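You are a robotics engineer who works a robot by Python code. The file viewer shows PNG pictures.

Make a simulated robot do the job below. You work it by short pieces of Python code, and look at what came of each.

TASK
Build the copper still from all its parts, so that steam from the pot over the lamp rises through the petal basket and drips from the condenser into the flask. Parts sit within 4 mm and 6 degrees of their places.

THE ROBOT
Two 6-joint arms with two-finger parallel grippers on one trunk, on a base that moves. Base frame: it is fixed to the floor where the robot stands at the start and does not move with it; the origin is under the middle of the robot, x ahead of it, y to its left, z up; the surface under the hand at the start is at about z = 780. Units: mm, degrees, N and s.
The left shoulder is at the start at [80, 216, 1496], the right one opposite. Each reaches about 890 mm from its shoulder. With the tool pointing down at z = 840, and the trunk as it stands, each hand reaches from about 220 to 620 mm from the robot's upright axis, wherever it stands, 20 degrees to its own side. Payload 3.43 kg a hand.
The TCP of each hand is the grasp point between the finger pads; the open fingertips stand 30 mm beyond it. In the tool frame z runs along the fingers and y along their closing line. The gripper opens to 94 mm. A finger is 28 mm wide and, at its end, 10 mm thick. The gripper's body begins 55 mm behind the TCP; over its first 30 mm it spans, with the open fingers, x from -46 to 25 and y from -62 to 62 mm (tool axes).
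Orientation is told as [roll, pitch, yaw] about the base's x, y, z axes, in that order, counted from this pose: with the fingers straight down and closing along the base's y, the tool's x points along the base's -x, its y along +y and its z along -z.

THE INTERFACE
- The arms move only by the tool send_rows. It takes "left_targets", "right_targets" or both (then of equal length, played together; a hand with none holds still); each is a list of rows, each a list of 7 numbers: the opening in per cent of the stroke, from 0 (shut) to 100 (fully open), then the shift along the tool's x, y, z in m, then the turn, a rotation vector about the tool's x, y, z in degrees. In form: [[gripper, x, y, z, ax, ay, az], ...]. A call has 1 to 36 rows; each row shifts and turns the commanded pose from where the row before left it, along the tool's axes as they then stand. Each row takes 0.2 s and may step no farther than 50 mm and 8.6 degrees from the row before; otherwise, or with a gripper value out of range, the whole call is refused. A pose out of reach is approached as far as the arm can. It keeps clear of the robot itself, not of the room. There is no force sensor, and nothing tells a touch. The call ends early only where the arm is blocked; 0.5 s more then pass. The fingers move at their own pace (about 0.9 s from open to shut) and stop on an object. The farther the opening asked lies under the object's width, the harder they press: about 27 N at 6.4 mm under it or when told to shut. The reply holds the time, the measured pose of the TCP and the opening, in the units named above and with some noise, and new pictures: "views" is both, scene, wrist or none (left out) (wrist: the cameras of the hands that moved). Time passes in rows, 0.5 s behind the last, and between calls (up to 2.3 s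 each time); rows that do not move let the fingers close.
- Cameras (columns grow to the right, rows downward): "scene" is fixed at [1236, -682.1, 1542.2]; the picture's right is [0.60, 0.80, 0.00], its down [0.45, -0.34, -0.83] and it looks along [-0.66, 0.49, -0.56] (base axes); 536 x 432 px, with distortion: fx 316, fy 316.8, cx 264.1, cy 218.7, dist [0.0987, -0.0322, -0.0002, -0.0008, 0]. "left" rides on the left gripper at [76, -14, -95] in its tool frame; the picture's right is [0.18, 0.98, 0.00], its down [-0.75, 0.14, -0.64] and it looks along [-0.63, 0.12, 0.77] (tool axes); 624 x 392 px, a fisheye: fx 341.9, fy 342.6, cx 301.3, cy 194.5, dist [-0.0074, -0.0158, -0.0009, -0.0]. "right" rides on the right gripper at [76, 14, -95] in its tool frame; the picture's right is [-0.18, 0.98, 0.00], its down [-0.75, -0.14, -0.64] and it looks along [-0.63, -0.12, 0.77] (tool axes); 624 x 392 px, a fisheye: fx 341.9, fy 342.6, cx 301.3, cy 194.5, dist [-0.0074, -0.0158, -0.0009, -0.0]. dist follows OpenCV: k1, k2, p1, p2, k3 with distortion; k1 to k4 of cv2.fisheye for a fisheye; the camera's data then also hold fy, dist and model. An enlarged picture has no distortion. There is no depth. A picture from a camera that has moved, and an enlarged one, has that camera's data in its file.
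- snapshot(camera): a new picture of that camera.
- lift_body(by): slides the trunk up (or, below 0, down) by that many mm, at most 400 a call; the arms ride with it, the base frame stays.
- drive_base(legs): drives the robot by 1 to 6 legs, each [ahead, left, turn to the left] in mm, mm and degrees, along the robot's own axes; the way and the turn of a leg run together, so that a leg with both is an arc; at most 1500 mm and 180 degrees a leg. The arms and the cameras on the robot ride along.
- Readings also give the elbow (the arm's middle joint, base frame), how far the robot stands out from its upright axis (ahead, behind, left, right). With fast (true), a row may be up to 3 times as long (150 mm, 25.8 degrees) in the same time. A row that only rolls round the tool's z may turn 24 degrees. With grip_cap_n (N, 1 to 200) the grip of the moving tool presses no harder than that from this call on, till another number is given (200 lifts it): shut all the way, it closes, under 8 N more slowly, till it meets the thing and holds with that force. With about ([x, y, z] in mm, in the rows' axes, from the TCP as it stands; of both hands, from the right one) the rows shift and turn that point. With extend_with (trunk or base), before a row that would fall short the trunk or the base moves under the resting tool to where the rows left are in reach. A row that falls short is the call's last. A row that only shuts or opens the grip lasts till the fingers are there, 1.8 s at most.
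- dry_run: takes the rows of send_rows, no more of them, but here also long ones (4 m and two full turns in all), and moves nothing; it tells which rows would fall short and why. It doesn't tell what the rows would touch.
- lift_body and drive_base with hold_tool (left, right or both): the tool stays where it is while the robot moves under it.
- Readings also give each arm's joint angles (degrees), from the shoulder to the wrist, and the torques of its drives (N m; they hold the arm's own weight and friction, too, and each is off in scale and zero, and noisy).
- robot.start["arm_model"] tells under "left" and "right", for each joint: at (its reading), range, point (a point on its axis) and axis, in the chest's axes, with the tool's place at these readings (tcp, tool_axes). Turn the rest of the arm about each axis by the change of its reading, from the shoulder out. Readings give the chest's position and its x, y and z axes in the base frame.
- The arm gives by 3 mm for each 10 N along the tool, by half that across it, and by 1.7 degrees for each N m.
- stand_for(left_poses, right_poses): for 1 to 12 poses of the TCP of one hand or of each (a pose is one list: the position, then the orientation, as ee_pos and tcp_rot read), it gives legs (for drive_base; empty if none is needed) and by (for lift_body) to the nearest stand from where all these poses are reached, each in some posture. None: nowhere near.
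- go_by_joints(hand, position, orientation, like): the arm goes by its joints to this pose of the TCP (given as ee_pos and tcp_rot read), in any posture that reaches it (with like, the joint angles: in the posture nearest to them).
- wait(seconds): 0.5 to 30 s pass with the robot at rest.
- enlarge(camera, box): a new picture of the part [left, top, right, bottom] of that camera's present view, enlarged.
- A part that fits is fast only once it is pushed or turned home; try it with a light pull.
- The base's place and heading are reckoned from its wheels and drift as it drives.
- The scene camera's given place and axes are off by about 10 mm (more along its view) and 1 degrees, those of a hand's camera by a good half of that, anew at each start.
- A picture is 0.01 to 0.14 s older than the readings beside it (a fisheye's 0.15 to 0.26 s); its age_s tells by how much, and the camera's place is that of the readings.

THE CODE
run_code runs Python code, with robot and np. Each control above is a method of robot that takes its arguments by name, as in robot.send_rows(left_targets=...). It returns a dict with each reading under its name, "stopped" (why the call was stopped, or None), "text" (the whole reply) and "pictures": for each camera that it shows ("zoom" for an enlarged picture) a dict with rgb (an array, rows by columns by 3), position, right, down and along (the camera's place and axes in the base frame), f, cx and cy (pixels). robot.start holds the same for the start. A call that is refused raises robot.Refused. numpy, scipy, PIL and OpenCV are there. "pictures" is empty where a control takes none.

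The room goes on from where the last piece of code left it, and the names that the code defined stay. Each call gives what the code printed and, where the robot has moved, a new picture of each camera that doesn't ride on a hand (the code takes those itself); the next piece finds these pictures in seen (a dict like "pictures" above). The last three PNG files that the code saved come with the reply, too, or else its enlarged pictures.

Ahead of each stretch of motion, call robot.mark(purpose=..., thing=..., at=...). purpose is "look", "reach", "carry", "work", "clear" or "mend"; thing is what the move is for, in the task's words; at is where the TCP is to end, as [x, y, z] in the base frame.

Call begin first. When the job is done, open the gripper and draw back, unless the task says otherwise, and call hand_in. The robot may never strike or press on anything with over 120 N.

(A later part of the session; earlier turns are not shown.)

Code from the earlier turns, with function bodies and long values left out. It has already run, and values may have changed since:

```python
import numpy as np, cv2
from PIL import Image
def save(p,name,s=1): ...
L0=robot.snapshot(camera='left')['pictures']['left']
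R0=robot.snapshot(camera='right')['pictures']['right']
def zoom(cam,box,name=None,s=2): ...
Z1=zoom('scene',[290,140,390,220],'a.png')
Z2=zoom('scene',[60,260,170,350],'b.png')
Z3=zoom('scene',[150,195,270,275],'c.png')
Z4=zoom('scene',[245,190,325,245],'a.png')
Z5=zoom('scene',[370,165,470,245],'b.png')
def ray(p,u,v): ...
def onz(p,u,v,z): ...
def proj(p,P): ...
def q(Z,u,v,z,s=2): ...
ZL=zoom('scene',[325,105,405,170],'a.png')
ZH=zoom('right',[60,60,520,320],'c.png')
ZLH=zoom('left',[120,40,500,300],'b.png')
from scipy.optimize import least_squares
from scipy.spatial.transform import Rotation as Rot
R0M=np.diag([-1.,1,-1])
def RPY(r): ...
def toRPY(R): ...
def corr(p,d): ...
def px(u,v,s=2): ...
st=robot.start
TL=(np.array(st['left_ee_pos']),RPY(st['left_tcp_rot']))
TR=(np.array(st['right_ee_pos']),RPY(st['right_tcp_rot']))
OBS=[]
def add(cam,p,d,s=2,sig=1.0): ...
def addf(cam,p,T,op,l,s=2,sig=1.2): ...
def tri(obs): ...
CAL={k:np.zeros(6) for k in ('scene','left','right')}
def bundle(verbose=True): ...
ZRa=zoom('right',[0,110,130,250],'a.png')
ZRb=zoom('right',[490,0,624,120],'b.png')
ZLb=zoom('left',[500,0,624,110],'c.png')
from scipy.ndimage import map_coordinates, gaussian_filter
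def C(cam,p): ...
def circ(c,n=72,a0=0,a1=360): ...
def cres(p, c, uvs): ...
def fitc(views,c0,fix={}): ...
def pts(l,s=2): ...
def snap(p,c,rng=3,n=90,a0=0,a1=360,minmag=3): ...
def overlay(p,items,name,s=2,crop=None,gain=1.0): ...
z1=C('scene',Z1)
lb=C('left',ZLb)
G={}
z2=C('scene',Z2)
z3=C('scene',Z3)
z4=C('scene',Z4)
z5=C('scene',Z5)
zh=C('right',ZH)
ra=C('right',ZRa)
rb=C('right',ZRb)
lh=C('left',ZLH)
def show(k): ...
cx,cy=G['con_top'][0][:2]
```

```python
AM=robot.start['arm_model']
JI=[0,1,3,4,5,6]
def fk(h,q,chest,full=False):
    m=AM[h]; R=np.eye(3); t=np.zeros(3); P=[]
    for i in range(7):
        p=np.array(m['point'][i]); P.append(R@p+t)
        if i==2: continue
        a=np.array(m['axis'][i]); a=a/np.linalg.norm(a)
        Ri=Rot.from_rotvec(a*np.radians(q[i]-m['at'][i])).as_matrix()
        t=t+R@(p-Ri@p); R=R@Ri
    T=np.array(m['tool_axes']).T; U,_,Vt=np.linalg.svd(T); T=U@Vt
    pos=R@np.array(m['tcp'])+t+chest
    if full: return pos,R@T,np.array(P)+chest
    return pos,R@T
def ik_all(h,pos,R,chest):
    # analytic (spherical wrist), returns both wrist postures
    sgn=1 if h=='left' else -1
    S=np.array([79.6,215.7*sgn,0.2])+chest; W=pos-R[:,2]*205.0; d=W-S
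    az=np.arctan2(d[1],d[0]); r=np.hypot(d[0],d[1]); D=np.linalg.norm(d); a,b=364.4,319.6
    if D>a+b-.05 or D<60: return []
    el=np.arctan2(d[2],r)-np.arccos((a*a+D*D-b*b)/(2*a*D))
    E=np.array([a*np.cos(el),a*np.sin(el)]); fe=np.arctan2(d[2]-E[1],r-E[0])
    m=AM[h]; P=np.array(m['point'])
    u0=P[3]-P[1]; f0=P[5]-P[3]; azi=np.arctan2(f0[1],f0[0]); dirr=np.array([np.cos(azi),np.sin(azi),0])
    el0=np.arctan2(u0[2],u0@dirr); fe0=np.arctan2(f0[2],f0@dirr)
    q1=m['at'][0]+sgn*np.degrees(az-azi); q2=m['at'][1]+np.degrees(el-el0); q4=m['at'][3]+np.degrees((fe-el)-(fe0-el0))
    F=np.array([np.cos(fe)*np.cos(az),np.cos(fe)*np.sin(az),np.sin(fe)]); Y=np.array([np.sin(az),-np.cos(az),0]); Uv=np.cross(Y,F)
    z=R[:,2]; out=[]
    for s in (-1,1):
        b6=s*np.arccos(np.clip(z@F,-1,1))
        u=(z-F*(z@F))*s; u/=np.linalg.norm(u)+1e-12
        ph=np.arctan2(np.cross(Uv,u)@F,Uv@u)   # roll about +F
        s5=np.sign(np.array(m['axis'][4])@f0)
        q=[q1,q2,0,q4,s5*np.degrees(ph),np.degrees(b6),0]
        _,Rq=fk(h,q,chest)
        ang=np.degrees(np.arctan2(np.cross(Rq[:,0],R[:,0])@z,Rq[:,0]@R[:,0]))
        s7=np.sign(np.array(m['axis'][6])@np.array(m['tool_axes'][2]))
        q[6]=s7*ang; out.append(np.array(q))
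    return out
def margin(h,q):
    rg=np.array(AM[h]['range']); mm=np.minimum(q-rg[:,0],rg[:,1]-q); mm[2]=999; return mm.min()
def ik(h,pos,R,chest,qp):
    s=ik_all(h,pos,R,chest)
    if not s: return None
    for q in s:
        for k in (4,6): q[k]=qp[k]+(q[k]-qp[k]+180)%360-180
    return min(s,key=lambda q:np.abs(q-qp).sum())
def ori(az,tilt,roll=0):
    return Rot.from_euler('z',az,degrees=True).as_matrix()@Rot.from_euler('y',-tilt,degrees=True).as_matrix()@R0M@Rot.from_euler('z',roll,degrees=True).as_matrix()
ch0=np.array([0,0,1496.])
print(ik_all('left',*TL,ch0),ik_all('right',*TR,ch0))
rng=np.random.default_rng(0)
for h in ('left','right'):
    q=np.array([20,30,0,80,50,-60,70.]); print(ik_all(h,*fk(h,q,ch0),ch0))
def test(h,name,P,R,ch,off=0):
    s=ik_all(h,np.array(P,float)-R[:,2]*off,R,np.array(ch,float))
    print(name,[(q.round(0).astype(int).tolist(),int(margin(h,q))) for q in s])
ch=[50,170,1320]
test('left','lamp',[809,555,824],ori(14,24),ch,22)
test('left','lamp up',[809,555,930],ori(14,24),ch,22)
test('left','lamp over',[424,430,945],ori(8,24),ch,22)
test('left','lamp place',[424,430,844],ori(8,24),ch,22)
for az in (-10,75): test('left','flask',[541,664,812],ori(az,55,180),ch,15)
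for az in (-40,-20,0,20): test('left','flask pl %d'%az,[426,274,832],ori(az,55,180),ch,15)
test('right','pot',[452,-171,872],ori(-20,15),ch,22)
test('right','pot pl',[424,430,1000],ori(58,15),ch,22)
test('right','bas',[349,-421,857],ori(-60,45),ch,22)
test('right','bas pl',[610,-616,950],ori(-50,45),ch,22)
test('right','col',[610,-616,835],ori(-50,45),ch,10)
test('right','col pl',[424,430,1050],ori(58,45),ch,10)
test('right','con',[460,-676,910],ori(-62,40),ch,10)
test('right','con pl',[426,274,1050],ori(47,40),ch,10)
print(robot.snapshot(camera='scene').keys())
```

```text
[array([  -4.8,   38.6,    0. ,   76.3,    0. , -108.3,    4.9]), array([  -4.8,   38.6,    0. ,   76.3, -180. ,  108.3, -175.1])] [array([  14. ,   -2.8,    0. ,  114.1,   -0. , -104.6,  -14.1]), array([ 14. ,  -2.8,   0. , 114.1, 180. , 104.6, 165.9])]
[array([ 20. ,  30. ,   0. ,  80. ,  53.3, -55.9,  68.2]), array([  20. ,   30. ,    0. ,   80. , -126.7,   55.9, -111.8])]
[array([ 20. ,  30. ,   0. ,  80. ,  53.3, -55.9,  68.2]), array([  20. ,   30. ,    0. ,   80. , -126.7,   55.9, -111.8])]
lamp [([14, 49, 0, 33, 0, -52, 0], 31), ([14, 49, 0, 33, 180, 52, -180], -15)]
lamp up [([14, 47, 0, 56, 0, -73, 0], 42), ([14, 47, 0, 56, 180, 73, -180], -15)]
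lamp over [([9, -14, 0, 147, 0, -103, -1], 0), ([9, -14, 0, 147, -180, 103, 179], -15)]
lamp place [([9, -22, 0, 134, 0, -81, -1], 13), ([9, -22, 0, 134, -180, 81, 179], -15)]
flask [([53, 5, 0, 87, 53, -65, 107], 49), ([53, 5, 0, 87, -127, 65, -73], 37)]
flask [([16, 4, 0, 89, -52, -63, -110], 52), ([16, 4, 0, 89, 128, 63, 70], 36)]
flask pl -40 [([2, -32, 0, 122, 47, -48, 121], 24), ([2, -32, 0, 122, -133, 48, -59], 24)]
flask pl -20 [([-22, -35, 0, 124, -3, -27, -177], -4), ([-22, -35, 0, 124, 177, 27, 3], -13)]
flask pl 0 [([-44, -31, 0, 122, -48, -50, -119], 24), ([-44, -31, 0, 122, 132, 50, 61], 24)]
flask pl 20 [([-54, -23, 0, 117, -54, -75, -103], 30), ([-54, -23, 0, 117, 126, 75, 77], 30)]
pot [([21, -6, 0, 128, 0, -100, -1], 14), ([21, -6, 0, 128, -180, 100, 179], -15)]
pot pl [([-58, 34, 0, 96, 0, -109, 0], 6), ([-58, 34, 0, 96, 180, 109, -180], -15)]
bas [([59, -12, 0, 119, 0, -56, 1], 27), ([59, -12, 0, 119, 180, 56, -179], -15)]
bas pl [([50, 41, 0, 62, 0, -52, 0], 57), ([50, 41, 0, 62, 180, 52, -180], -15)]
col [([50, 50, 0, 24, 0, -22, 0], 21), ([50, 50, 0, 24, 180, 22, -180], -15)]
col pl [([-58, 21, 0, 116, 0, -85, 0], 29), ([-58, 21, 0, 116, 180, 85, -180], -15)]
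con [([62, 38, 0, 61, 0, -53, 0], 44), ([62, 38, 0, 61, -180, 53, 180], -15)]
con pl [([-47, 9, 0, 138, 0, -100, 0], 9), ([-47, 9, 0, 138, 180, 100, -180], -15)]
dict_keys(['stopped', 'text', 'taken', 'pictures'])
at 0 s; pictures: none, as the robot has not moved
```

```python
def ik_all(h,pos,R,chest):
    sgn=1 if h=='left' else -1
    S=np.array([79.6,215.7*sgn,0.2])+chest; W=pos-R[:,2]*205.0; d=W-S
    m=AM[h]; P=np.array(m['point']); u0=P[3]-P[1]; f0=P[5]-P[3]; a,b=np.linalg.norm(u0),np.linalg.norm(f0)
    az=np.arctan2(d[1],d[0]); r=np.hypot(d[0],d[1]); D=np.linalg.norm(d)
    if D>a+b-.05 or D<60: return []
    el=np.arctan2(d[2],r)-np.arccos((a*a+D*D-b*b)/(2*a*D))
    E=np.array([a*np.cos(el),a*np.sin(el)]); fe=np.arctan2(d[2]-E[1],r-E[0])
    azi=np.arctan2(f0[1],f0[0]); dirr=np.array([np.cos(azi),np.sin(azi),0])
    el0=np.arctan2(u0[2],u0@dirr); fe0=np.arctan2(f0[2],f0@dirr)
    g0=P[5]-P[4]; ge=fe+np.arctan2(g0[2],g0@dirr)-fe0
    q1=m['at'][0]+sgn*np.degrees(az-azi); q2=m['at'][1]+np.degrees(el-el0); q4=m['at'][3]+np.degrees((fe-el)-(fe0-el0))
    F=np.array([np.cos(ge)*np.cos(az),np.cos(ge)*np.sin(az),np.sin(ge)]); Y=np.array([np.sin(az),-np.cos(az),0]); Uv=np.cross(Y,F)
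    z=R[:,2]; out=[]
    for s in (-1,1):
        b6=s*np.arccos(np.clip(z@F,-1,1))
        u=(z-F*(z@F))*s; u/=np.linalg.norm(u)+1e-12
        ph=np.arctan2(np.cross(Uv,u)@F,Uv@u)
        s5=np.sign(np.array(m['axis'][4])@f0)
        q=[q1,q2,0,q4,s5*np.degrees(ph),np.degrees(b6),0]
        _,Rq=fk(h,q,chest)
        ang=np.degrees(np.arctan2(np.cross(Rq[:,0],R[:,0])@z,Rq[:,0]@R[:,0]))
        s7=np.sign(np.array(m['axis'][6])@np.array(m['tool_axes'][2]))
        q[6]=s7*ang; out.append(np.array(q))
    return out
print(ik_all('left',*TL,ch0)[0],ik_all('right',*TR,ch0)[0], ik_all('left',*fk('left',np.array([20,30,0,80,50,-60,70.]),ch0),ch0)[0])
def test(h,name,P,R,ch,off=0):
    s=ik_all(h,np.array(P,float)-R[:,2]*off,R,np.array(ch,float))
    print('  ',name,[(q.round(0).astype(int).tolist(),int(margin(h,q))) for q in s if margin(h,q)>-12])
for ch in ([50,170,1320],[40,200,1300],[70,200,1380]):
  print(ch)
  test('left','lamp',[809,555,824],ori(14,24),ch,22)
  test('left','lamp over',[424,430,945],ori(8,24),ch,22)
  test('right','pot',[452,-171,872],ori(-20,25),ch,22)
  test('right','pot pl',[424,430,1000],ori(58,25),ch,22)
  test('right','col',[610,-616,835],ori(-50,50),ch,10)
  test('right','col pl',[424,430,1050],ori(58,50),ch,10)
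  test('right','con',[460,-676,910],ori(-62,50),ch,10)
  test('right','con pl',[426,274,1050],ori(47,50),ch,10)
for ch in ([50,170,1500],[0,170,1500],[-50,100,1500]):
  print(ch)
  test('left','head',[380,575,885],ori(35,45),ch,20)
  test('left','head pl',[424,430,1160],ori(8,45),ch,20)
  for az in (0,15,30):
    test('right','pipe %d'%az,[425,350,1190],ori(0,90,180) if az==0 else ori(az,90,180),ch,24)
  for az in (0,-20,20):
    test('left','pipe %d'%az,[425,350,1190],ori(az,90,180),ch,24)
```

```text
[  -4.8   38.6    0.    76.3   -0.  -114.9    4.9] [  14.    -2.8    0.   114.1   -0.  -111.2  -14.1] [ 20.  30.   0.  80.  50. -60.  70.]
[50, 170, 1320]
   lamp [([14, 49, 0, 33, 0, -58, 0], 31)]
   lamp over [([9, -14, 0, 147, 0, -110, -1], 0)]
   pot [([22, -13, 0, 132, 1, -93, -2], 15)]
   pot pl [([-58, 28, 0, 104, 0, -107, 0], 7)]
   col [([50, 45, 0, 29, 0, -25, 0], 27)]
   col pl [([-58, 18, 0, 118, 0, -86, 0], 29)]
   con [([62, 33, 0, 66, 0, -49, -1], 44)]
   con pl [([-47, 2, 0, 141, 0, -92, 0], 6)]
[40, 200, 1300]
   lamp [([11, 49, 0, 38, -1, -62, 3], 35)]
   lamp over [([0, -9, 0, 149, -3, -115, 5], -1)]
   pot [([27, -8, 0, 131, 3, -98, -6], 15)]
   pot pl [([-55, 28, 0, 110, 1, -112, -2], 2)]
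   col []
   col pl [([-55, 18, 0, 123, 3, -91, -2], 24)]
   con [([63, 39, 0, 58, 1, -48, -1], 44)]
   con pl [([-41, 3, 0, 145, 5, -98, -3], 2), ([-41, 3, 0, 145, -175, 98, 177], -11)]
[70, 200, 1380]
   lamp [([12, 46, 0, 27, -1, -50, 3], 25)]
   lamp over [([0, -24, 0, 142, -3, -95, 7], 4)]
   pot [([30, -17, 0, 123, 4, -82, -10], 23), ([30, -17, 0, 123, -176, 82, 170], -11)]
   pot pl [([-58, 18, 0, 108, 0, -101, 0], 13)]
   col []
   col pl [([-59, 7, 0, 120, 0, -77, 0], 27)]
   con [([66, 38, 0, 46, 5, -34, -6], 41), ([66, 38, 0, 46, -175, 34, 174], -11)]
   con pl [([-46, -11, 0, 140, 1, -79, -1], 6)]
[50, 170, 1500]
   head [([39, -29, 0, 103, 6, -30, -8], 37), ([39, -29, 0, 103, -174, 30, 172], -9)]
   head pl [([9, -29, 0, 154, 1, -81, -1], -7)]
   pipe 0 [([-80, 8, 0, 97, -88, -81, -105], 26), ([-80, 8, 0, 97, 92, 81, 75], 26)]
   pipe 15 [([-78, -1, 0, 107, -82, -64, -108], 29), ([-78, -1, 0, 107, 98, 64, 72], 29)]
   pipe 30 [([-71, -9, 0, 115, -72, -44, -114], 32), ([-71, -9, 0, 115, 108, 44, 66], 32)]
   pipe 0 [([-28, -47, 0, 137, -90, -28, -90], 9), ([-28, -47, 0, 137, 90, 28, 90], 9)]
   pipe -20 [([28, -45, 0, 137, 88, -48, 93], 10), ([28, -45, 0, 137, -92, 48, -87], 10)]
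   pipe 20 [([-55, -35, 0, 133, -88, -75, -98], 13), ([-55, -35, 0, 133, 92, 75, 82], 13)]
[0, 170, 1500]
   head [([30, -23, 0, 100, -7, -32, 9], 43), ([30, -23, 0, 100, 173, 32, -171], -9)]
   head pl [([7, -18, 0, 148, -1, -85, 1], -1)]
   pipe 0 [([-74, 9, 0, 95, -86, -74, -105], 33), ([-74, 9, 0, 95, 94, 74, 75], 33)]
   pipe 15 [([-70, 1, 0, 105, -79, -56, -109], 37), ([-70, 1, 0, 105, 101, 56, 71], 37)]
   pipe 30 [([-62, -5, 0, 112, -66, -36, -119], 35), ([-62, -5, 0, 112, 114, 36, 61], 35)]
   pipe 0 [([-17, -39, 0, 135, -72, -18, -109], 12), ([-17, -39, 0, 135, 108, 18, 71], 12)]
   pipe -20 [([18, -36, 0, 133, 81, -39, 102], 13), ([18, -36, 0, 133, -99, 39, -78], 13)]
   pipe 20 [([-41, -29, 0, 130, -84, -62, -102], 16), ([-41, -29, 0, 130, 96, 62, 78], 16)]
[-50, 100, 1500]
   head [([37, -10, 0, 90, 3, -35, -4], 55)]
   head pl [([21, -7, 0, 139, 9, -87, -10], 8), ([21, -7, 0, 139, -171, 87, 170], -6)]
   pipe 0 [([-70, 23, 0, 75, -87, -71, -99], 36), ([-70, 23, 0, 75, 93, 71, 81], 36)]
   pipe 15 [([-67, 14, 0, 88, -80, -53, -106], 40), ([-67, 14, 0, 88, 100, 53, 74], 40)]
   pipe 30 [([-61, 8, 0, 97, -67, -34, -117], 46), ([-61, 8, 0, 97, 113, 34, 63], 46)]
   pipe 0 [([12, -30, 0, 131, 48, -16, 133], 16), ([12, -30, 0, 131, -132, 16, -47], 16)]
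   pipe -20 [([32, -23, 0, 126, 80, -53, 107], 20), ([32, -23, 0, 126, -100, 53, -73], 20)]
   pipe 20 [([-14, -27, 0, 129, -73, -36, -111], 17), ([-14, -27, 0, 129, 107, 36, 69], 17)]
at 0 s; pictures: none, as the robot has not moved
```

```python
def on_tool_plane(p,T,uv,axis,val):
    o,d=ray(p,*uv); o=T[1].T@(o-T[0]); d=T[1].T@d
    return o+d*(val-o[axis])/d[axis]
for xv in (13.5,):
    print([on_tool_plane(lh,TL,px(*u),0,xv) for u in [(887,568),(905,569),(935,575),(970,625),(985,680),(1032,697),(1105,815),(1170,925),(1200,963)]])
    print([on_tool_plane(lh,TL,px(*u),0,xv) for u in [(268,464),(222,457),(195,467),(160,515),(142,548),(85,555),(30,625),(0,660)]])
zl=C('scene',ZL)
print('cam box',[on_tool_plane(zl,TL,px(*u),1,-27) for u in [(118,75),(157,150),(235,105),(200,20)]])
print('side of finger',[on_tool_plane(zl,TL,px(*u),0,-14) for u in [(325,795),(303,803),(322,702),(345,693),(345,522),(375,510),(418,470),(437,392),(460,378),(465,275)]])
print('table edge',onz(z3,*px(0,597),780),onz(z3,*px(1072,152),780),onz(z1,*px(0,597),780),onz(z1,*px(615,350),780),onz(z1,*px(1072,468),780))
# head profile
def silh(p,cx,cy,l):
    out=[]
    for u in l:
        o,d=ray(p,*px(*u)); t=-((o[:2]-[cx,cy])@d[:2])/(d[:2]@d[:2]); X=o+t*d
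        out.append((round(float(np.hypot(X[0]-cx,X[1]-cy)),1),round(float(X[2]),1)))
    return out
ZHd=zoom('scene',[335,150,385,190],'a.png'); 
for z in (893,897): print(fitc([(z1,pts([(728,224),(756,214),(784,226),(756,237)]))],[368+1.33*(z-890),591-1.94*(z-890),z,12],{2:z}))
print('head bottom',fitc([(z1,pts([(712,452),(735,455),(755,451),(765,442)]))],[375,585,781,25],{2:781,3:25}))
print('pot silh',silh(z3,452.4,-171,[(674,455),(981,455),(700,385),(945,375),(752,365),(895,360),(700,535),(955,525)]))
```

```text
[array([13.5, 47.9, 29.3]), array([13.5, 51.1, 29.9]), array([13.5, 56.1, 29.5]), array([13.5, 57.4, 16. ]), array([13.5, 54.8,  2.2]), array([13.5, 60.9, -0.2]), array([ 13.5,  61.3, -21.9]), array([ 13.5,  61.3, -37.6]), array([ 13.5,  62.2, -42.2])]
[array([ 13.5, -48.2,  30.5]), array([ 13.5, -54.8,  30.4]), array([ 13.5, -57.3,  26.2]), array([ 13.5, -57.3,  12.1]), array([ 13.5, -56.7,   3.9]), array([ 13.5, -62.1,   0.6]), array([ 13.5, -62.1, -14. ]), array([ 13.5, -62.3, -20.3])]
cam box [array([  97.9,  -27. , -113.5]), array([ 82.7, -27. , -99.1]), array([  61. ,  -27. , -115.1]), array([  75.1,  -27. , -131.7])]
side of finger [array([-14. , -48.4,  29.6]), array([-14. , -56.5,  29.5]), array([-14. , -55.8,   3.4]), array([-14. , -47.5,   3.2]), array([-14. , -58.7, -42.4]), array([-14. , -48.1, -42.8]), array([-14. , -34.4, -49.5]), array([-14. , -32.4, -67.9]), array([-14. , -24.6, -69.6]), array([-14. , -29.8, -94.9])]
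table edge [ 289.9 -468.7  780. ] [280.5  93.9 780. ] [277.8 217.4 780. ] [276.9 626.7 780. ] [488.5 704.2 780. ]
(array([372.6, 585.6, 893. ,  12.7]), 0.10018439485925743)
(array([377.9, 577.9, 897. ,  12.7]), 0.10018438056249081)
head bottom (array([363.6, 596.5, 781. ,  25. ]), 0.412803435273543)
pot silh [(63.6, 822.5), (63.2, 815.9), (51.0, 856.5), (48.5, 856.6), (29.6, 864.2), (28.2, 863.9), (55.3, 778.7), (52.2, 778.0)]
at 0 s; pictures: a.png
```

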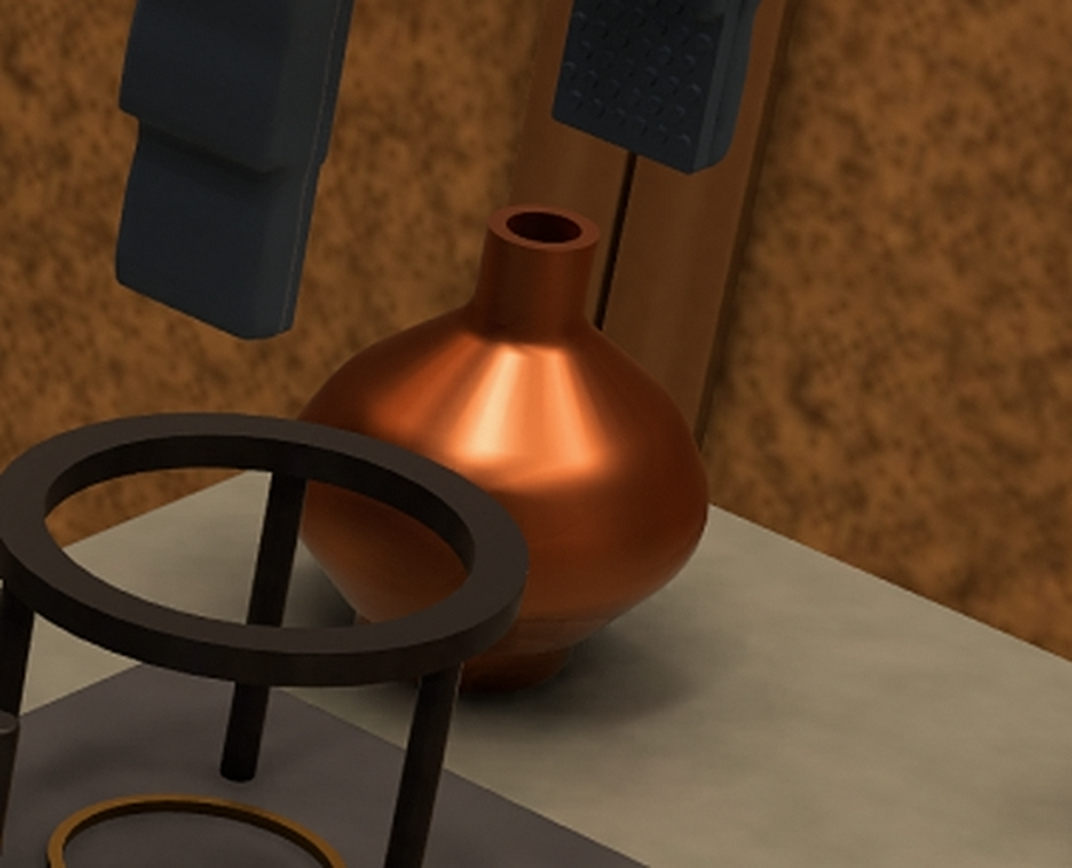

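```python
def plane(p,a,b):
    o,d1=ray(p,*px(*a));_,d2=ray(p,*px(*b));n=np.cross(d1,d2);return n/np.linalg.norm(n),o
for la in [((700,0),(738,288)),((742,0),(750,283)),((805,0),(868,235)),((915,0),(945,200))]:
    for lb_ in [((720,0),(320,535)),((800,0),(330,535))]:
        n1,o1=plane(z3,*la);n2,o2=plane(rb,*lb_)
        print(la,lb_,[np.linalg.solve(np.array([n1,n2,[0,0,1]]),[n1@o1,n2@o2,z]) for z in (300,770,1100)])

from scipy.spatial.transform import Slerp
# ---------- obstacles as point clouds
def rev(x,y,prof,step=5):
    P=[]
    for (r0,z0),(r1,z1) in zip(prof[:-1],prof[1:]):
        for t in np.linspace(0,1,max(2,int(np.hypot(r1-r0,z1-z0)/step)+1)):
            r=r0+t*(r1-r0);z=z0+t*(z1-z0);P.append(circ([x,y,z,r],max(4,int(6.28*r/step))))
    return np.concatenate(P)
def quad(a,b,c,step=10):
    a,b,c=map(np.array,(a,b,c));u=np.linspace(0,1,int(np.linalg.norm(b-a)/step)+2);v=np.linspace(0,1,int(np.linalg.norm(c-a)/step)+2)
    return (a+u[:,None,None]*(b-a)+v[None,:,None]*(c-a)).reshape(-1,3)
PROF=dict(lamp=[(27,0),(27,24),(22,31),(12.5,35),(12.5,49),(3,49),(3,56)],
 flask=[(24,0),(24,48),(13.5,63),(13.5,79)],
 pot=[(40,0),(58,22),(63.5,42),(60,58),(48,74),(28.6,84),(28.6,100),(26,100)],
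 col=[(25,0),(25,14),(30,14),(30,81),(26,81)],
 bas=[(24.7,0),(24.7,39),(3,39),(3,67),(8,67),(8,83),(0,83)],
 head=[(25,0),(25,14),(30,16),(47,45),(43,65),(14,88),(12.7,112),(8,112)],
 con=[(24.5,0),(24.5,14),(40,14),(40,109),(12.5,109),(12.5,149),(8,149)])
POS=dict(lamp=[809,553.5,780],flask=[541.5,664,780],pot=[452.4,-171,780],col=[610,-616.5,780],bas=[349,-421,780],head=[368,591,780],con=[460,-676,780])
TRI=np.array([424.3,430.3]);CR=np.array([426.6,273.8]);ZP=799
def obstacles(skip=()):
    O={k:rev(p[0],p[1],[(r,z+p[2]) for r,z in PROF[k]]) for k,p in POS.items() if k not in skip}
    O['tripod']=np.concatenate([rev(*TRI,[(44.5,ZP+77),(44.5,ZP+85),(55,ZP+85),(55,ZP+77),(44.5,ZP+77)],3)]+[rev(TRI[0]+50*np.cos(a),TRI[1]+50*np.sin(a),[(4,ZP),(4,ZP+77)]) for a in np.radians([1,121,241])])
    O['cring']=np.concatenate([rev(*CR,[(25.5,ZP+107),(25.5,ZP+115),(35,ZP+115),(35,ZP+107),(25.5,ZP+107)],3),rev(CR[0]+59,CR[1],[(5,ZP),(5,ZP+115)]),quad([CR[0]+35,CR[1]-5,ZP+115],[CR[0]+60,CR[1]-5,ZP+115],[CR[0]+35,CR[1]+5,ZP+115],5)])
    O['plate']=quad([354,203,ZP],[503,205,ZP],[349,510,ZP],6)
    O['board']=quad([767,274,1046],[775,-150,1046],[575,270,782],12)
    O['tray']=quad([560,365,815],[745,365,815],[560,570,815],15)
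    if 'pipe' not in skip: O['pipe']=quad([350,-45,800],[510,-45,800],[350,135,800],15)
    return O
def sdbox(P,lo,hi):
    lo,hi=np.array(lo,float),np.array(hi,float);d=np.abs(P-(lo+hi)/2)-(hi-lo)/2
    return np.linalg.norm(np.maximum(d,0),axis=1)+np.minimum(d.max(1),0)
def sdcap(P,a,b,r):
    ab=b-a;t=np.clip((P-a)@ab/(ab@ab+1e-9),0,1);return np.linalg.norm(P-a-t[:,None]*ab,axis=1)-r
def boxes(op):
    h=op/2;B={}
    for s,n in((1,'+'),(-1,'-')):
        yy=lambda t:sorted([s*h,s*(h+t)])
        B['tip'+n]=([-13.7,yy(10)[0],2],[13.7,yy(10)[1],30]);B['fin'+n]=([-14.3,yy(15.5)[0],-55],[14.3,yy(15.5)[1],2])
    B['body']=([-27,-63,-100],[27,63,-52]);B['box']=([-47,-19,-98],[-25,19,-54]);return B
def clearance(h,pos,R,op,q,chest,O):
    out={};sy=-14 if h=='left' else 14;cam=np.array([76+8,sy*1.1,-95-10.])
    J=fk(h,q,chest,True)[2] if q is not None else None
    B=boxes(op)
    for n,P in O.items():
        Q=(P-pos)@R
        d={k:sdbox(Q,*b).min() for k,b in B.items()}
        d['cam']=np.linalg.norm(Q-cam,axis=1).min()-25
        d['wrist']=sdcap(Q,np.array([0,0,-125.]),np.array([0,0,-205.]),50).min()
        if J is not None:
            d['fore']=sdcap(P,J[3],J[5],58).min();d['upper']=sdcap(P,J[1],J[3],70).min()
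        k=min(d,key=d.get);out[n]=(d[k],k)
    low={k:min((pos+R@np.array([x,y,z]))[2] for x in(b[0][0],b[1][0]) for y in(b[0][1],b[1][1]) for z in(b[0][2],b[1][2]))-780 for k,b in B.items()}
    low['cam']=(pos+R@cam)[2]-25-780;low['wrist']=(pos-205*R[:,2])[2]-52-780
    k=min(low,key=low.get);out['table']=(low[k],k)
    return out
# ---------- paths
def dense(W,blend=40):
    # W: list of (pos,R,grip,speed mm/row on the way to it); returns rows as absolute poses
    S=[]
    for (p0,r0,g0,_),(p1,r1,g1,v) in zip(W[:-1],W[1:]):
        p0,p1=np.array(p0,float),np.array(p1,float)
        ang=np.degrees(Rot.from_matrix(r0.T@r1).magnitude());d=np.linalg.norm(p1-p0)
        T=max(d/v,ang/min(7.8,max(v/4.5,2)),.3);n=max(2,int(round(T*20)))
        sl=Slerp([0,1],Rot.from_matrix([r0,r1]))
        for t in np.arange(1,n+1)/n: S.append(np.r_[p0+t*(p1-p0),sl(t).as_quat(),g0+t*(g1-g0)])
    S=np.array([np.r_[W[0][0],Rot.from_matrix(W[0][1]).as_quat(),W[0][2]]]+S)
    for i in range(1,len(S)):
        if S[i,3:7]@S[i-1,3:7]<0:S[i,3:7]*=-1
    k=blend;Pd=np.concatenate([np.repeat(S[:1],k-1,0),S,np.repeat(S[-1:],k-1,0)])
    S=np.stack([np.convolve(Pd[:,j],np.ones(k)/k,'valid') for j in range(8)],1)
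    return S
def sample(S,n=None):
    n=n or int(np.ceil((len(S)-1)/20));t=np.arange(1,n+1)/n*(len(S)-1)
    X=np.stack([np.interp(t,np.arange(len(S)),S[:,j]) for j in range(8)],1)
    return [(x[:3],Rot.from_quat(x[3:7]).as_matrix(),x[7]) for x in X]
def torows(p,R,poses):
    rows=[]
    for p1,R1,g in poses:
        rows.append([float(np.clip(g/94*100,0,100))]+list(R.T@(p1-p)/1000)+list(np.degrees(Rot.from_matrix(R.T@R1).as_rotvec())));p,R=p1,R1
    return [[float(v) for v in r] for r in rows]
def check(h,poses,q,chest,skip=(),held=None,thr=25,quiet=False):
    O=obstacles(skip);worst={};mm=999;jump=0
    for i,(p,R,g) in enumerate(poses):
        qn=ik(h,p,R,np.array(chest,float),q)
        if qn is None: print('  UNREACHABLE row',i,p);return None
        jump=max(jump,np.abs(qn-q).max());q=qn;m=margin(h,q)
        if m<mm:mm=m;qm=(i,q.round(0))
        gg=g if held is None else max(g,held[0])
        for n,(d,k) in clearance(h,p,R,gg,q,np.array(chest,float),O).items():
            if n not in worst or d<worst[n][0]:worst[n]=(round(float(d),1),k,i)
        if held is not None and len(held)>1:
            from scipy.spatial import cKDTree
            X=held[1]@R.T+p;tr=cKDTree(X)
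            for n,P in O.items():
                d=tr.query(P)[0].min();n2='held-'+n
                if n2 not in worst or d<worst[n2][0]:worst[n2]=(round(float(d),1),'',i)
    if not quiet: print(h,len(poses),'rows; joint margin %.0f'%mm,qm,'max step %.0f'%jump,'end q',q.round(0),'\n   ',{n:v for n,v in worst.items() if v[0]<thr})
    return q
```

```text
((700, 0), (738, 288)) ((720, 0), (320, 535)) [array([ 503.2, -194.9,  300. ]), array([260.8, -95.8, 770. ]), array([  90.6,  -26.3, 1100. ])]
((700, 0), (738, 288)) ((800, 0), (330, 535)) [array([ 410.5, -144.5,  300. ]), array([ 272.5, -102.2,  770. ]), array([ 175.6,  -72.4, 1100. ])]
((742, 0), (750, 283)) ((720, 0), (320, 535)) [array([ 632.3, -332.5,  300. ]), array([243.6, -77.6, 770. ]), array([ -29.2,  101.4, 1100. ])]
((742, 0), (750, 283)) ((800, 0), (330, 535)) [array([ 477.7, -235.7,  300. ]), array([263.5, -90. , 770. ]), array([ 113.2,   12.3, 1100. ])]
((805, 0), (868, 235)) ((720, 0), (320, 535)) [array([224.1, 102.5, 300. ]), array([127.7,  46. , 770. ]), array([  60. ,    6.4, 1100. ])]
((805, 0), (868, 235)) ((800, 0), (330, 535)) [array([231.1,  99. , 300. ]), array([184.1,  17.9, 770. ]), array([ 151. ,  -39.1, 1100. ])]
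((915, 0), (945, 200)) ((720, 0), (320, 535)) [array([193.6, 135. , 300. ]), array([-12.4, 195.2, 770. ]), array([-157. ,  237.5, 1100. ])]
((915, 0), (945, 200)) ((800, 0), (330, 535)) [array([213.7, 122.7, 300. ]), array([107.6, 121.7, 770. ]), array([  33.1,  121. , 1100. ])]
at 0 s; pictures: none, as the robot has not moved
```

```python
robot.mark(purpose='reach',thing='lamp',at=[803,552,850])
r=robot.drive_base(legs=[[45,160,0]])
print(r['text'])
LAST=r
```

```text
t: 2.0
left_ee_pos: [680.2, 330.0, 1131.1]
left_tcp_rot: [-0.1, 0.0, 0.1]
left_opening: 94.0
left_joint angles: [-4.9, 38.5, 0.0, 76.8, 0.0, -115.2, 4.9]
left_joint torques: [-1.29, 18.25, 0.21, 5.52, 0.29, 0.28, -0.24]
left_elbow: [378.2, 354.0, 1230.3]
right_ee_pos: [442.5, -134.4, 1008.9]
right_tcp_rot: [-0.1, 0.0, 0.1]
right_opening: 93.9
right_joint angles: [14.2, -2.8, 0.0, 114.2, 0.0, -111.4, -14.3]
right_joint torques: [-0.92, 8.58, -0.62, 7.22, -0.04, -0.04, 0.03]
right_elbow: [143.4, -60.2, 1131.1]
trunk travel left (down, up): [-827.0, 13.0]
robot x, y, heading: [47.8, 164.8, -0.0]
stands out: [682.0, 381.0, 340.0, 357.0]
chest position: [46.2, 162.9, 1496.1]
chest axes: [[1.0, -0.0005, -0.0008], [0.0005, 1.0, -0.0019], [0.0008, 0.0019, 1.0]]
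at 2 s; pictures: scene
```

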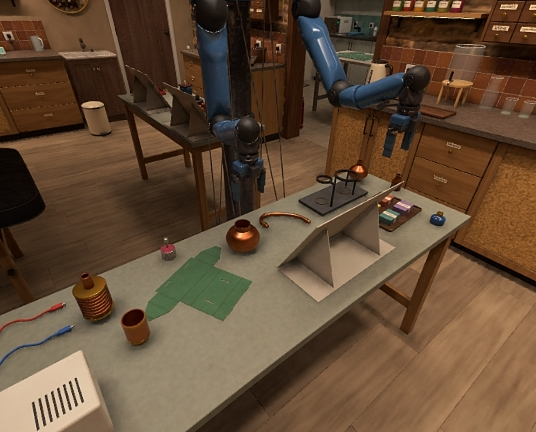

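```python
A_l1=zoom('left',[500,0,624,110],'a.png')
A_l2=zoom('left',[280,60,560,260],'b.png')
A_r1=zoom('right',[60,20,560,300],'c.png')
for Z in (A_l1,A_l2,A_r1): print(Z['position'],Z['f'],Z['cx'],Z['cy'])
with np.printoptions(precision=4):
  for i in range(3):
    p=robot.snapshot(camera='left')['pictures']['left']; print(p['position'],p['along'])
```

```text
[ 602.6  316.9 1225.8] 336.1 -96.9 720.5
[ 602.6  316.9 1225.8] 563.2 37.1 394.6
[ 366.5 -120.4 1104.6] 297.1 293.8 362.0
[ 602.6  316.9 1225.8] [ 0.6315  0.118  -0.7664]
[ 602.6  316.9 1225.8] [ 0.6315  0.118  -0.7664]
[ 602.6  316.9 1225.8] [ 0.6315  0.118  -0.7664]
at 2 s; pictures: a.png, b.png, c.png
```

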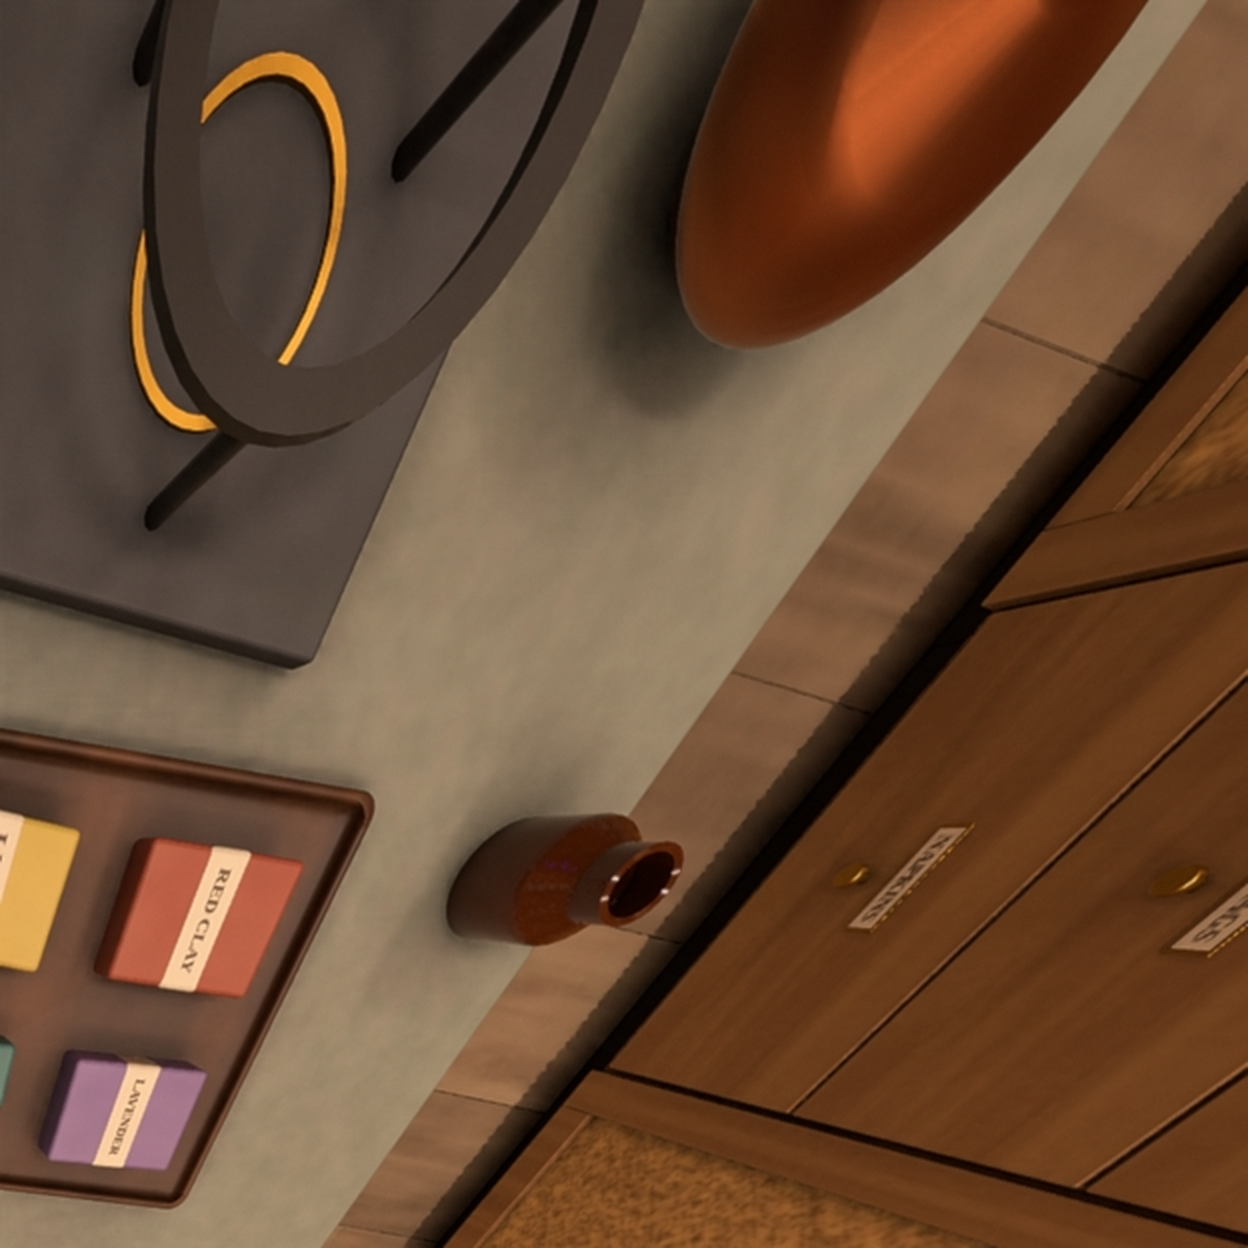

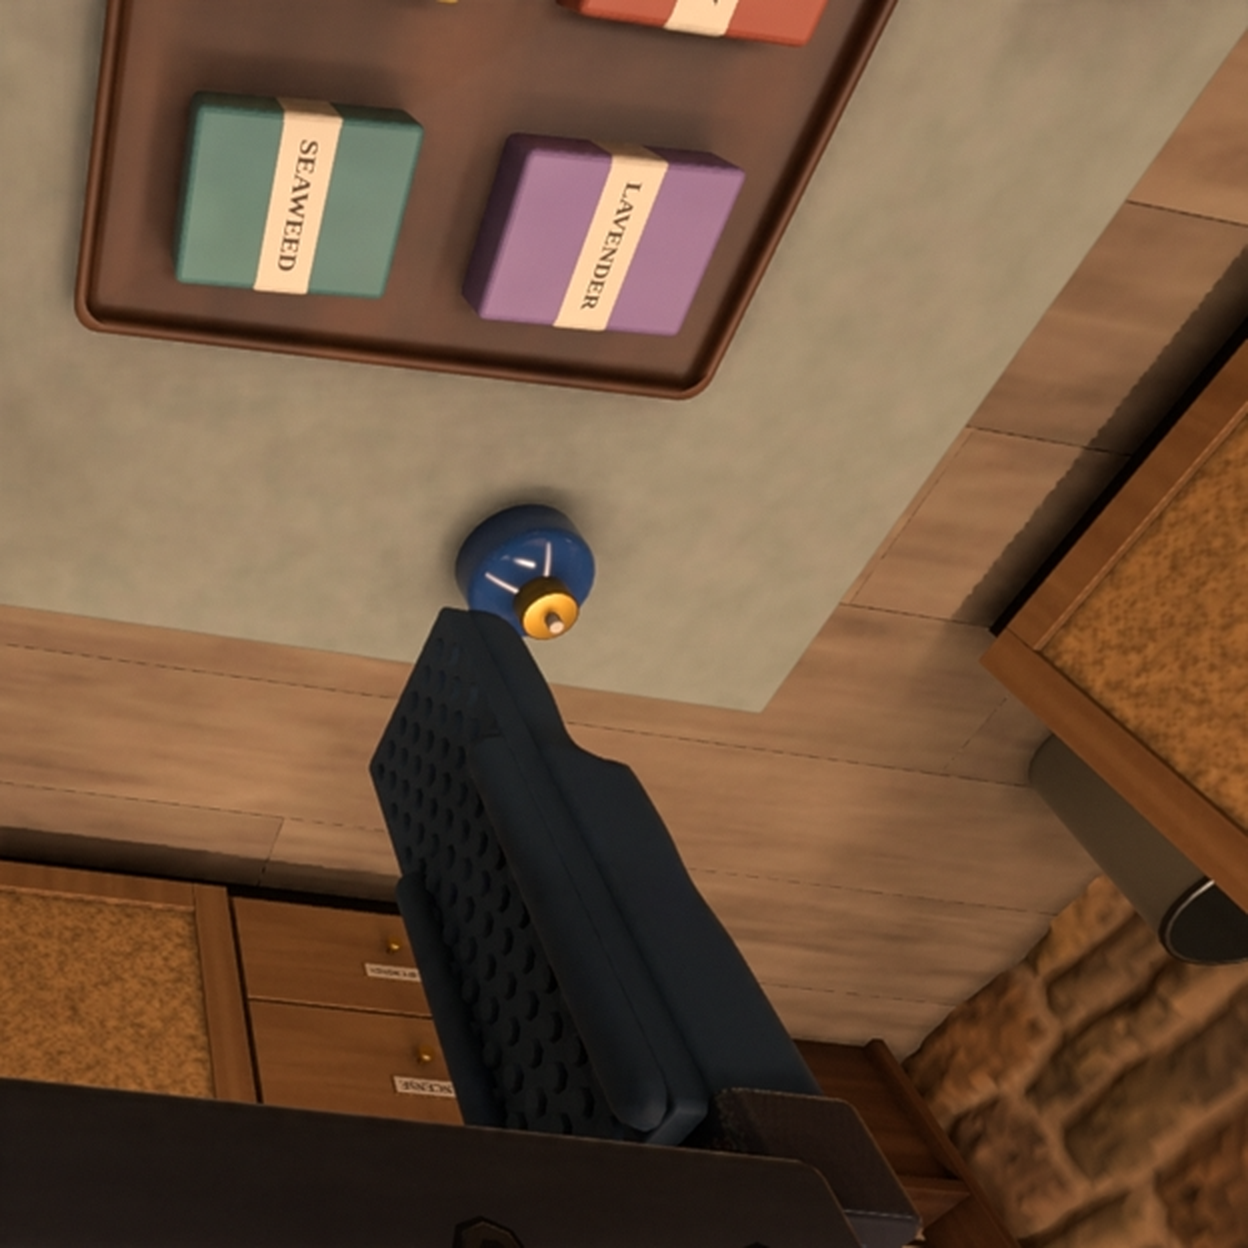

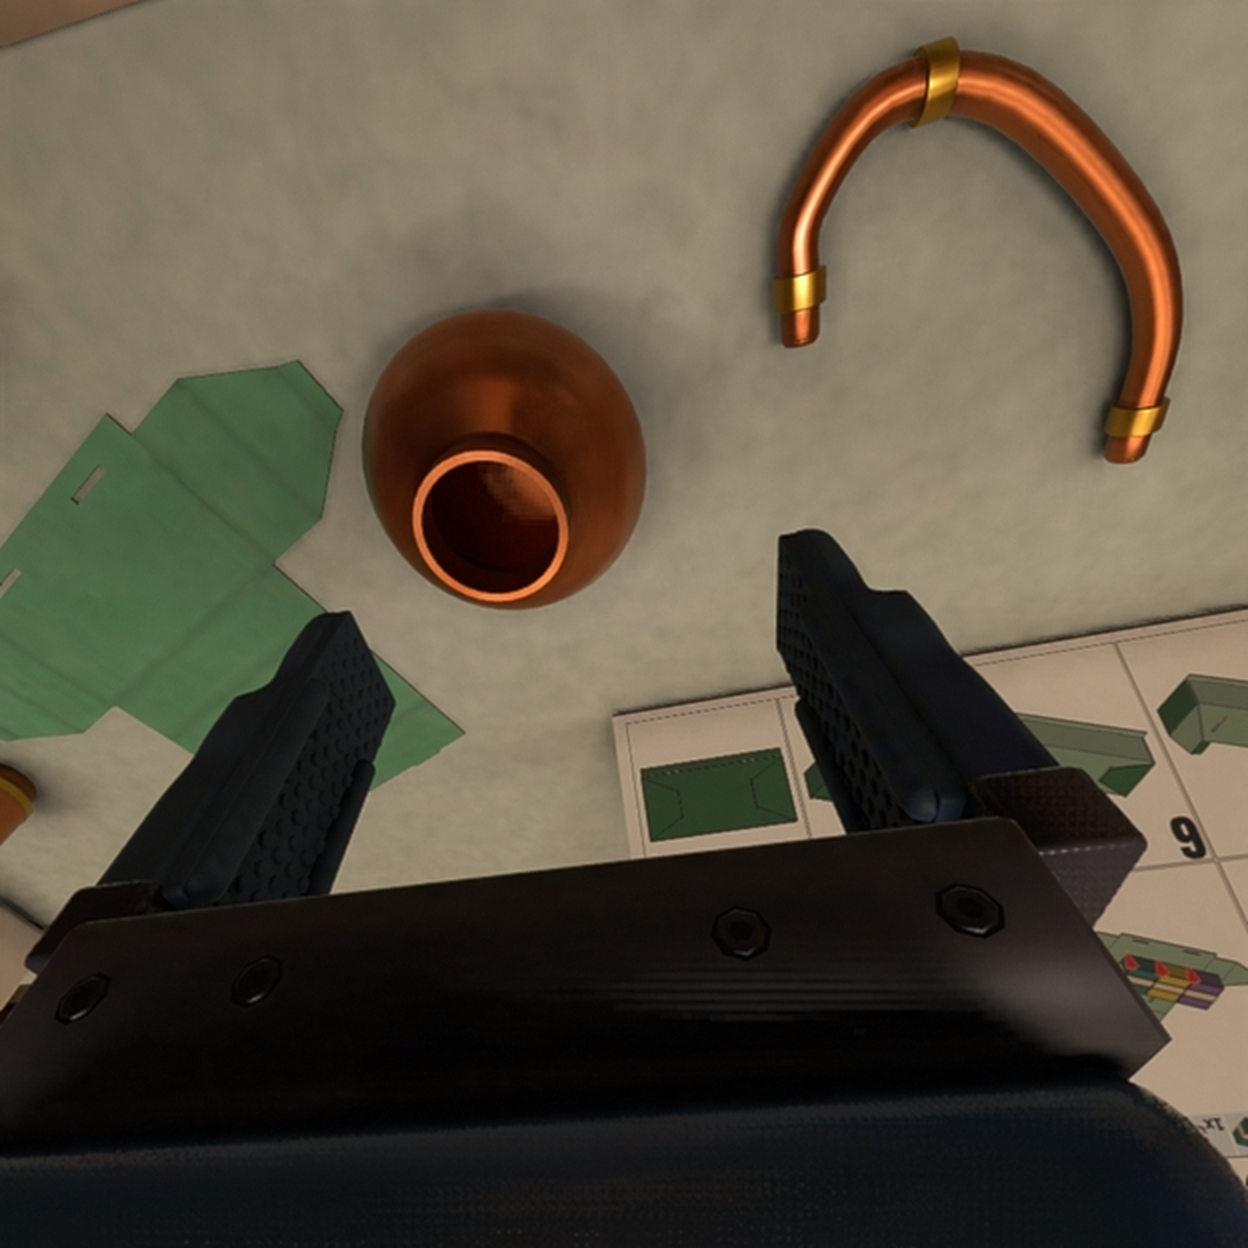

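```python
import time
def camA(p):
    A=np.stack([p['right'],p['down'],p['along']],1).astype(float);U,_,Vt=np.linalg.svd(A);return U@Vt
EXT={'left':[],'right':[]}
def logext(h,p,r):
    R=RPY(r[h+'_tcp_rot']);EXT[h].append((R.T@(p['position']-np.array(r[h+'_ee_pos'])),R.T@camA(p)))
logext('left',L0,st);logext('right',R0,st);logext('left',A_l1,LAST);logext('right',A_r1,LAST)
with np.printoptions(precision=4):
    for h in EXT:
        for e in EXT[h]: print(h,e[0],e[1][:,0],e[1][:,2])
```

```text
left [ 77.6261 -14.8645 -95.9   ] [ 0.1822  0.9833 -0.0008] [-0.6312  0.1176  0.7666]
left [ 77.6227 -13.1298 -94.6772] [ 0.1825  0.9832 -0.0013] [-0.6317  0.1183  0.7661]
right [ 75.7779  12.7323 -95.5   ] [-0.1861  0.9825 -0.0016] [-0.6311 -0.1183  0.7666]
right [ 75.9754  13.9656 -95.7245] [-0.186   0.9825  0.0009] [-0.6306 -0.1201  0.7668]
at 2 s; pictures: none, as the robot has not moved
```

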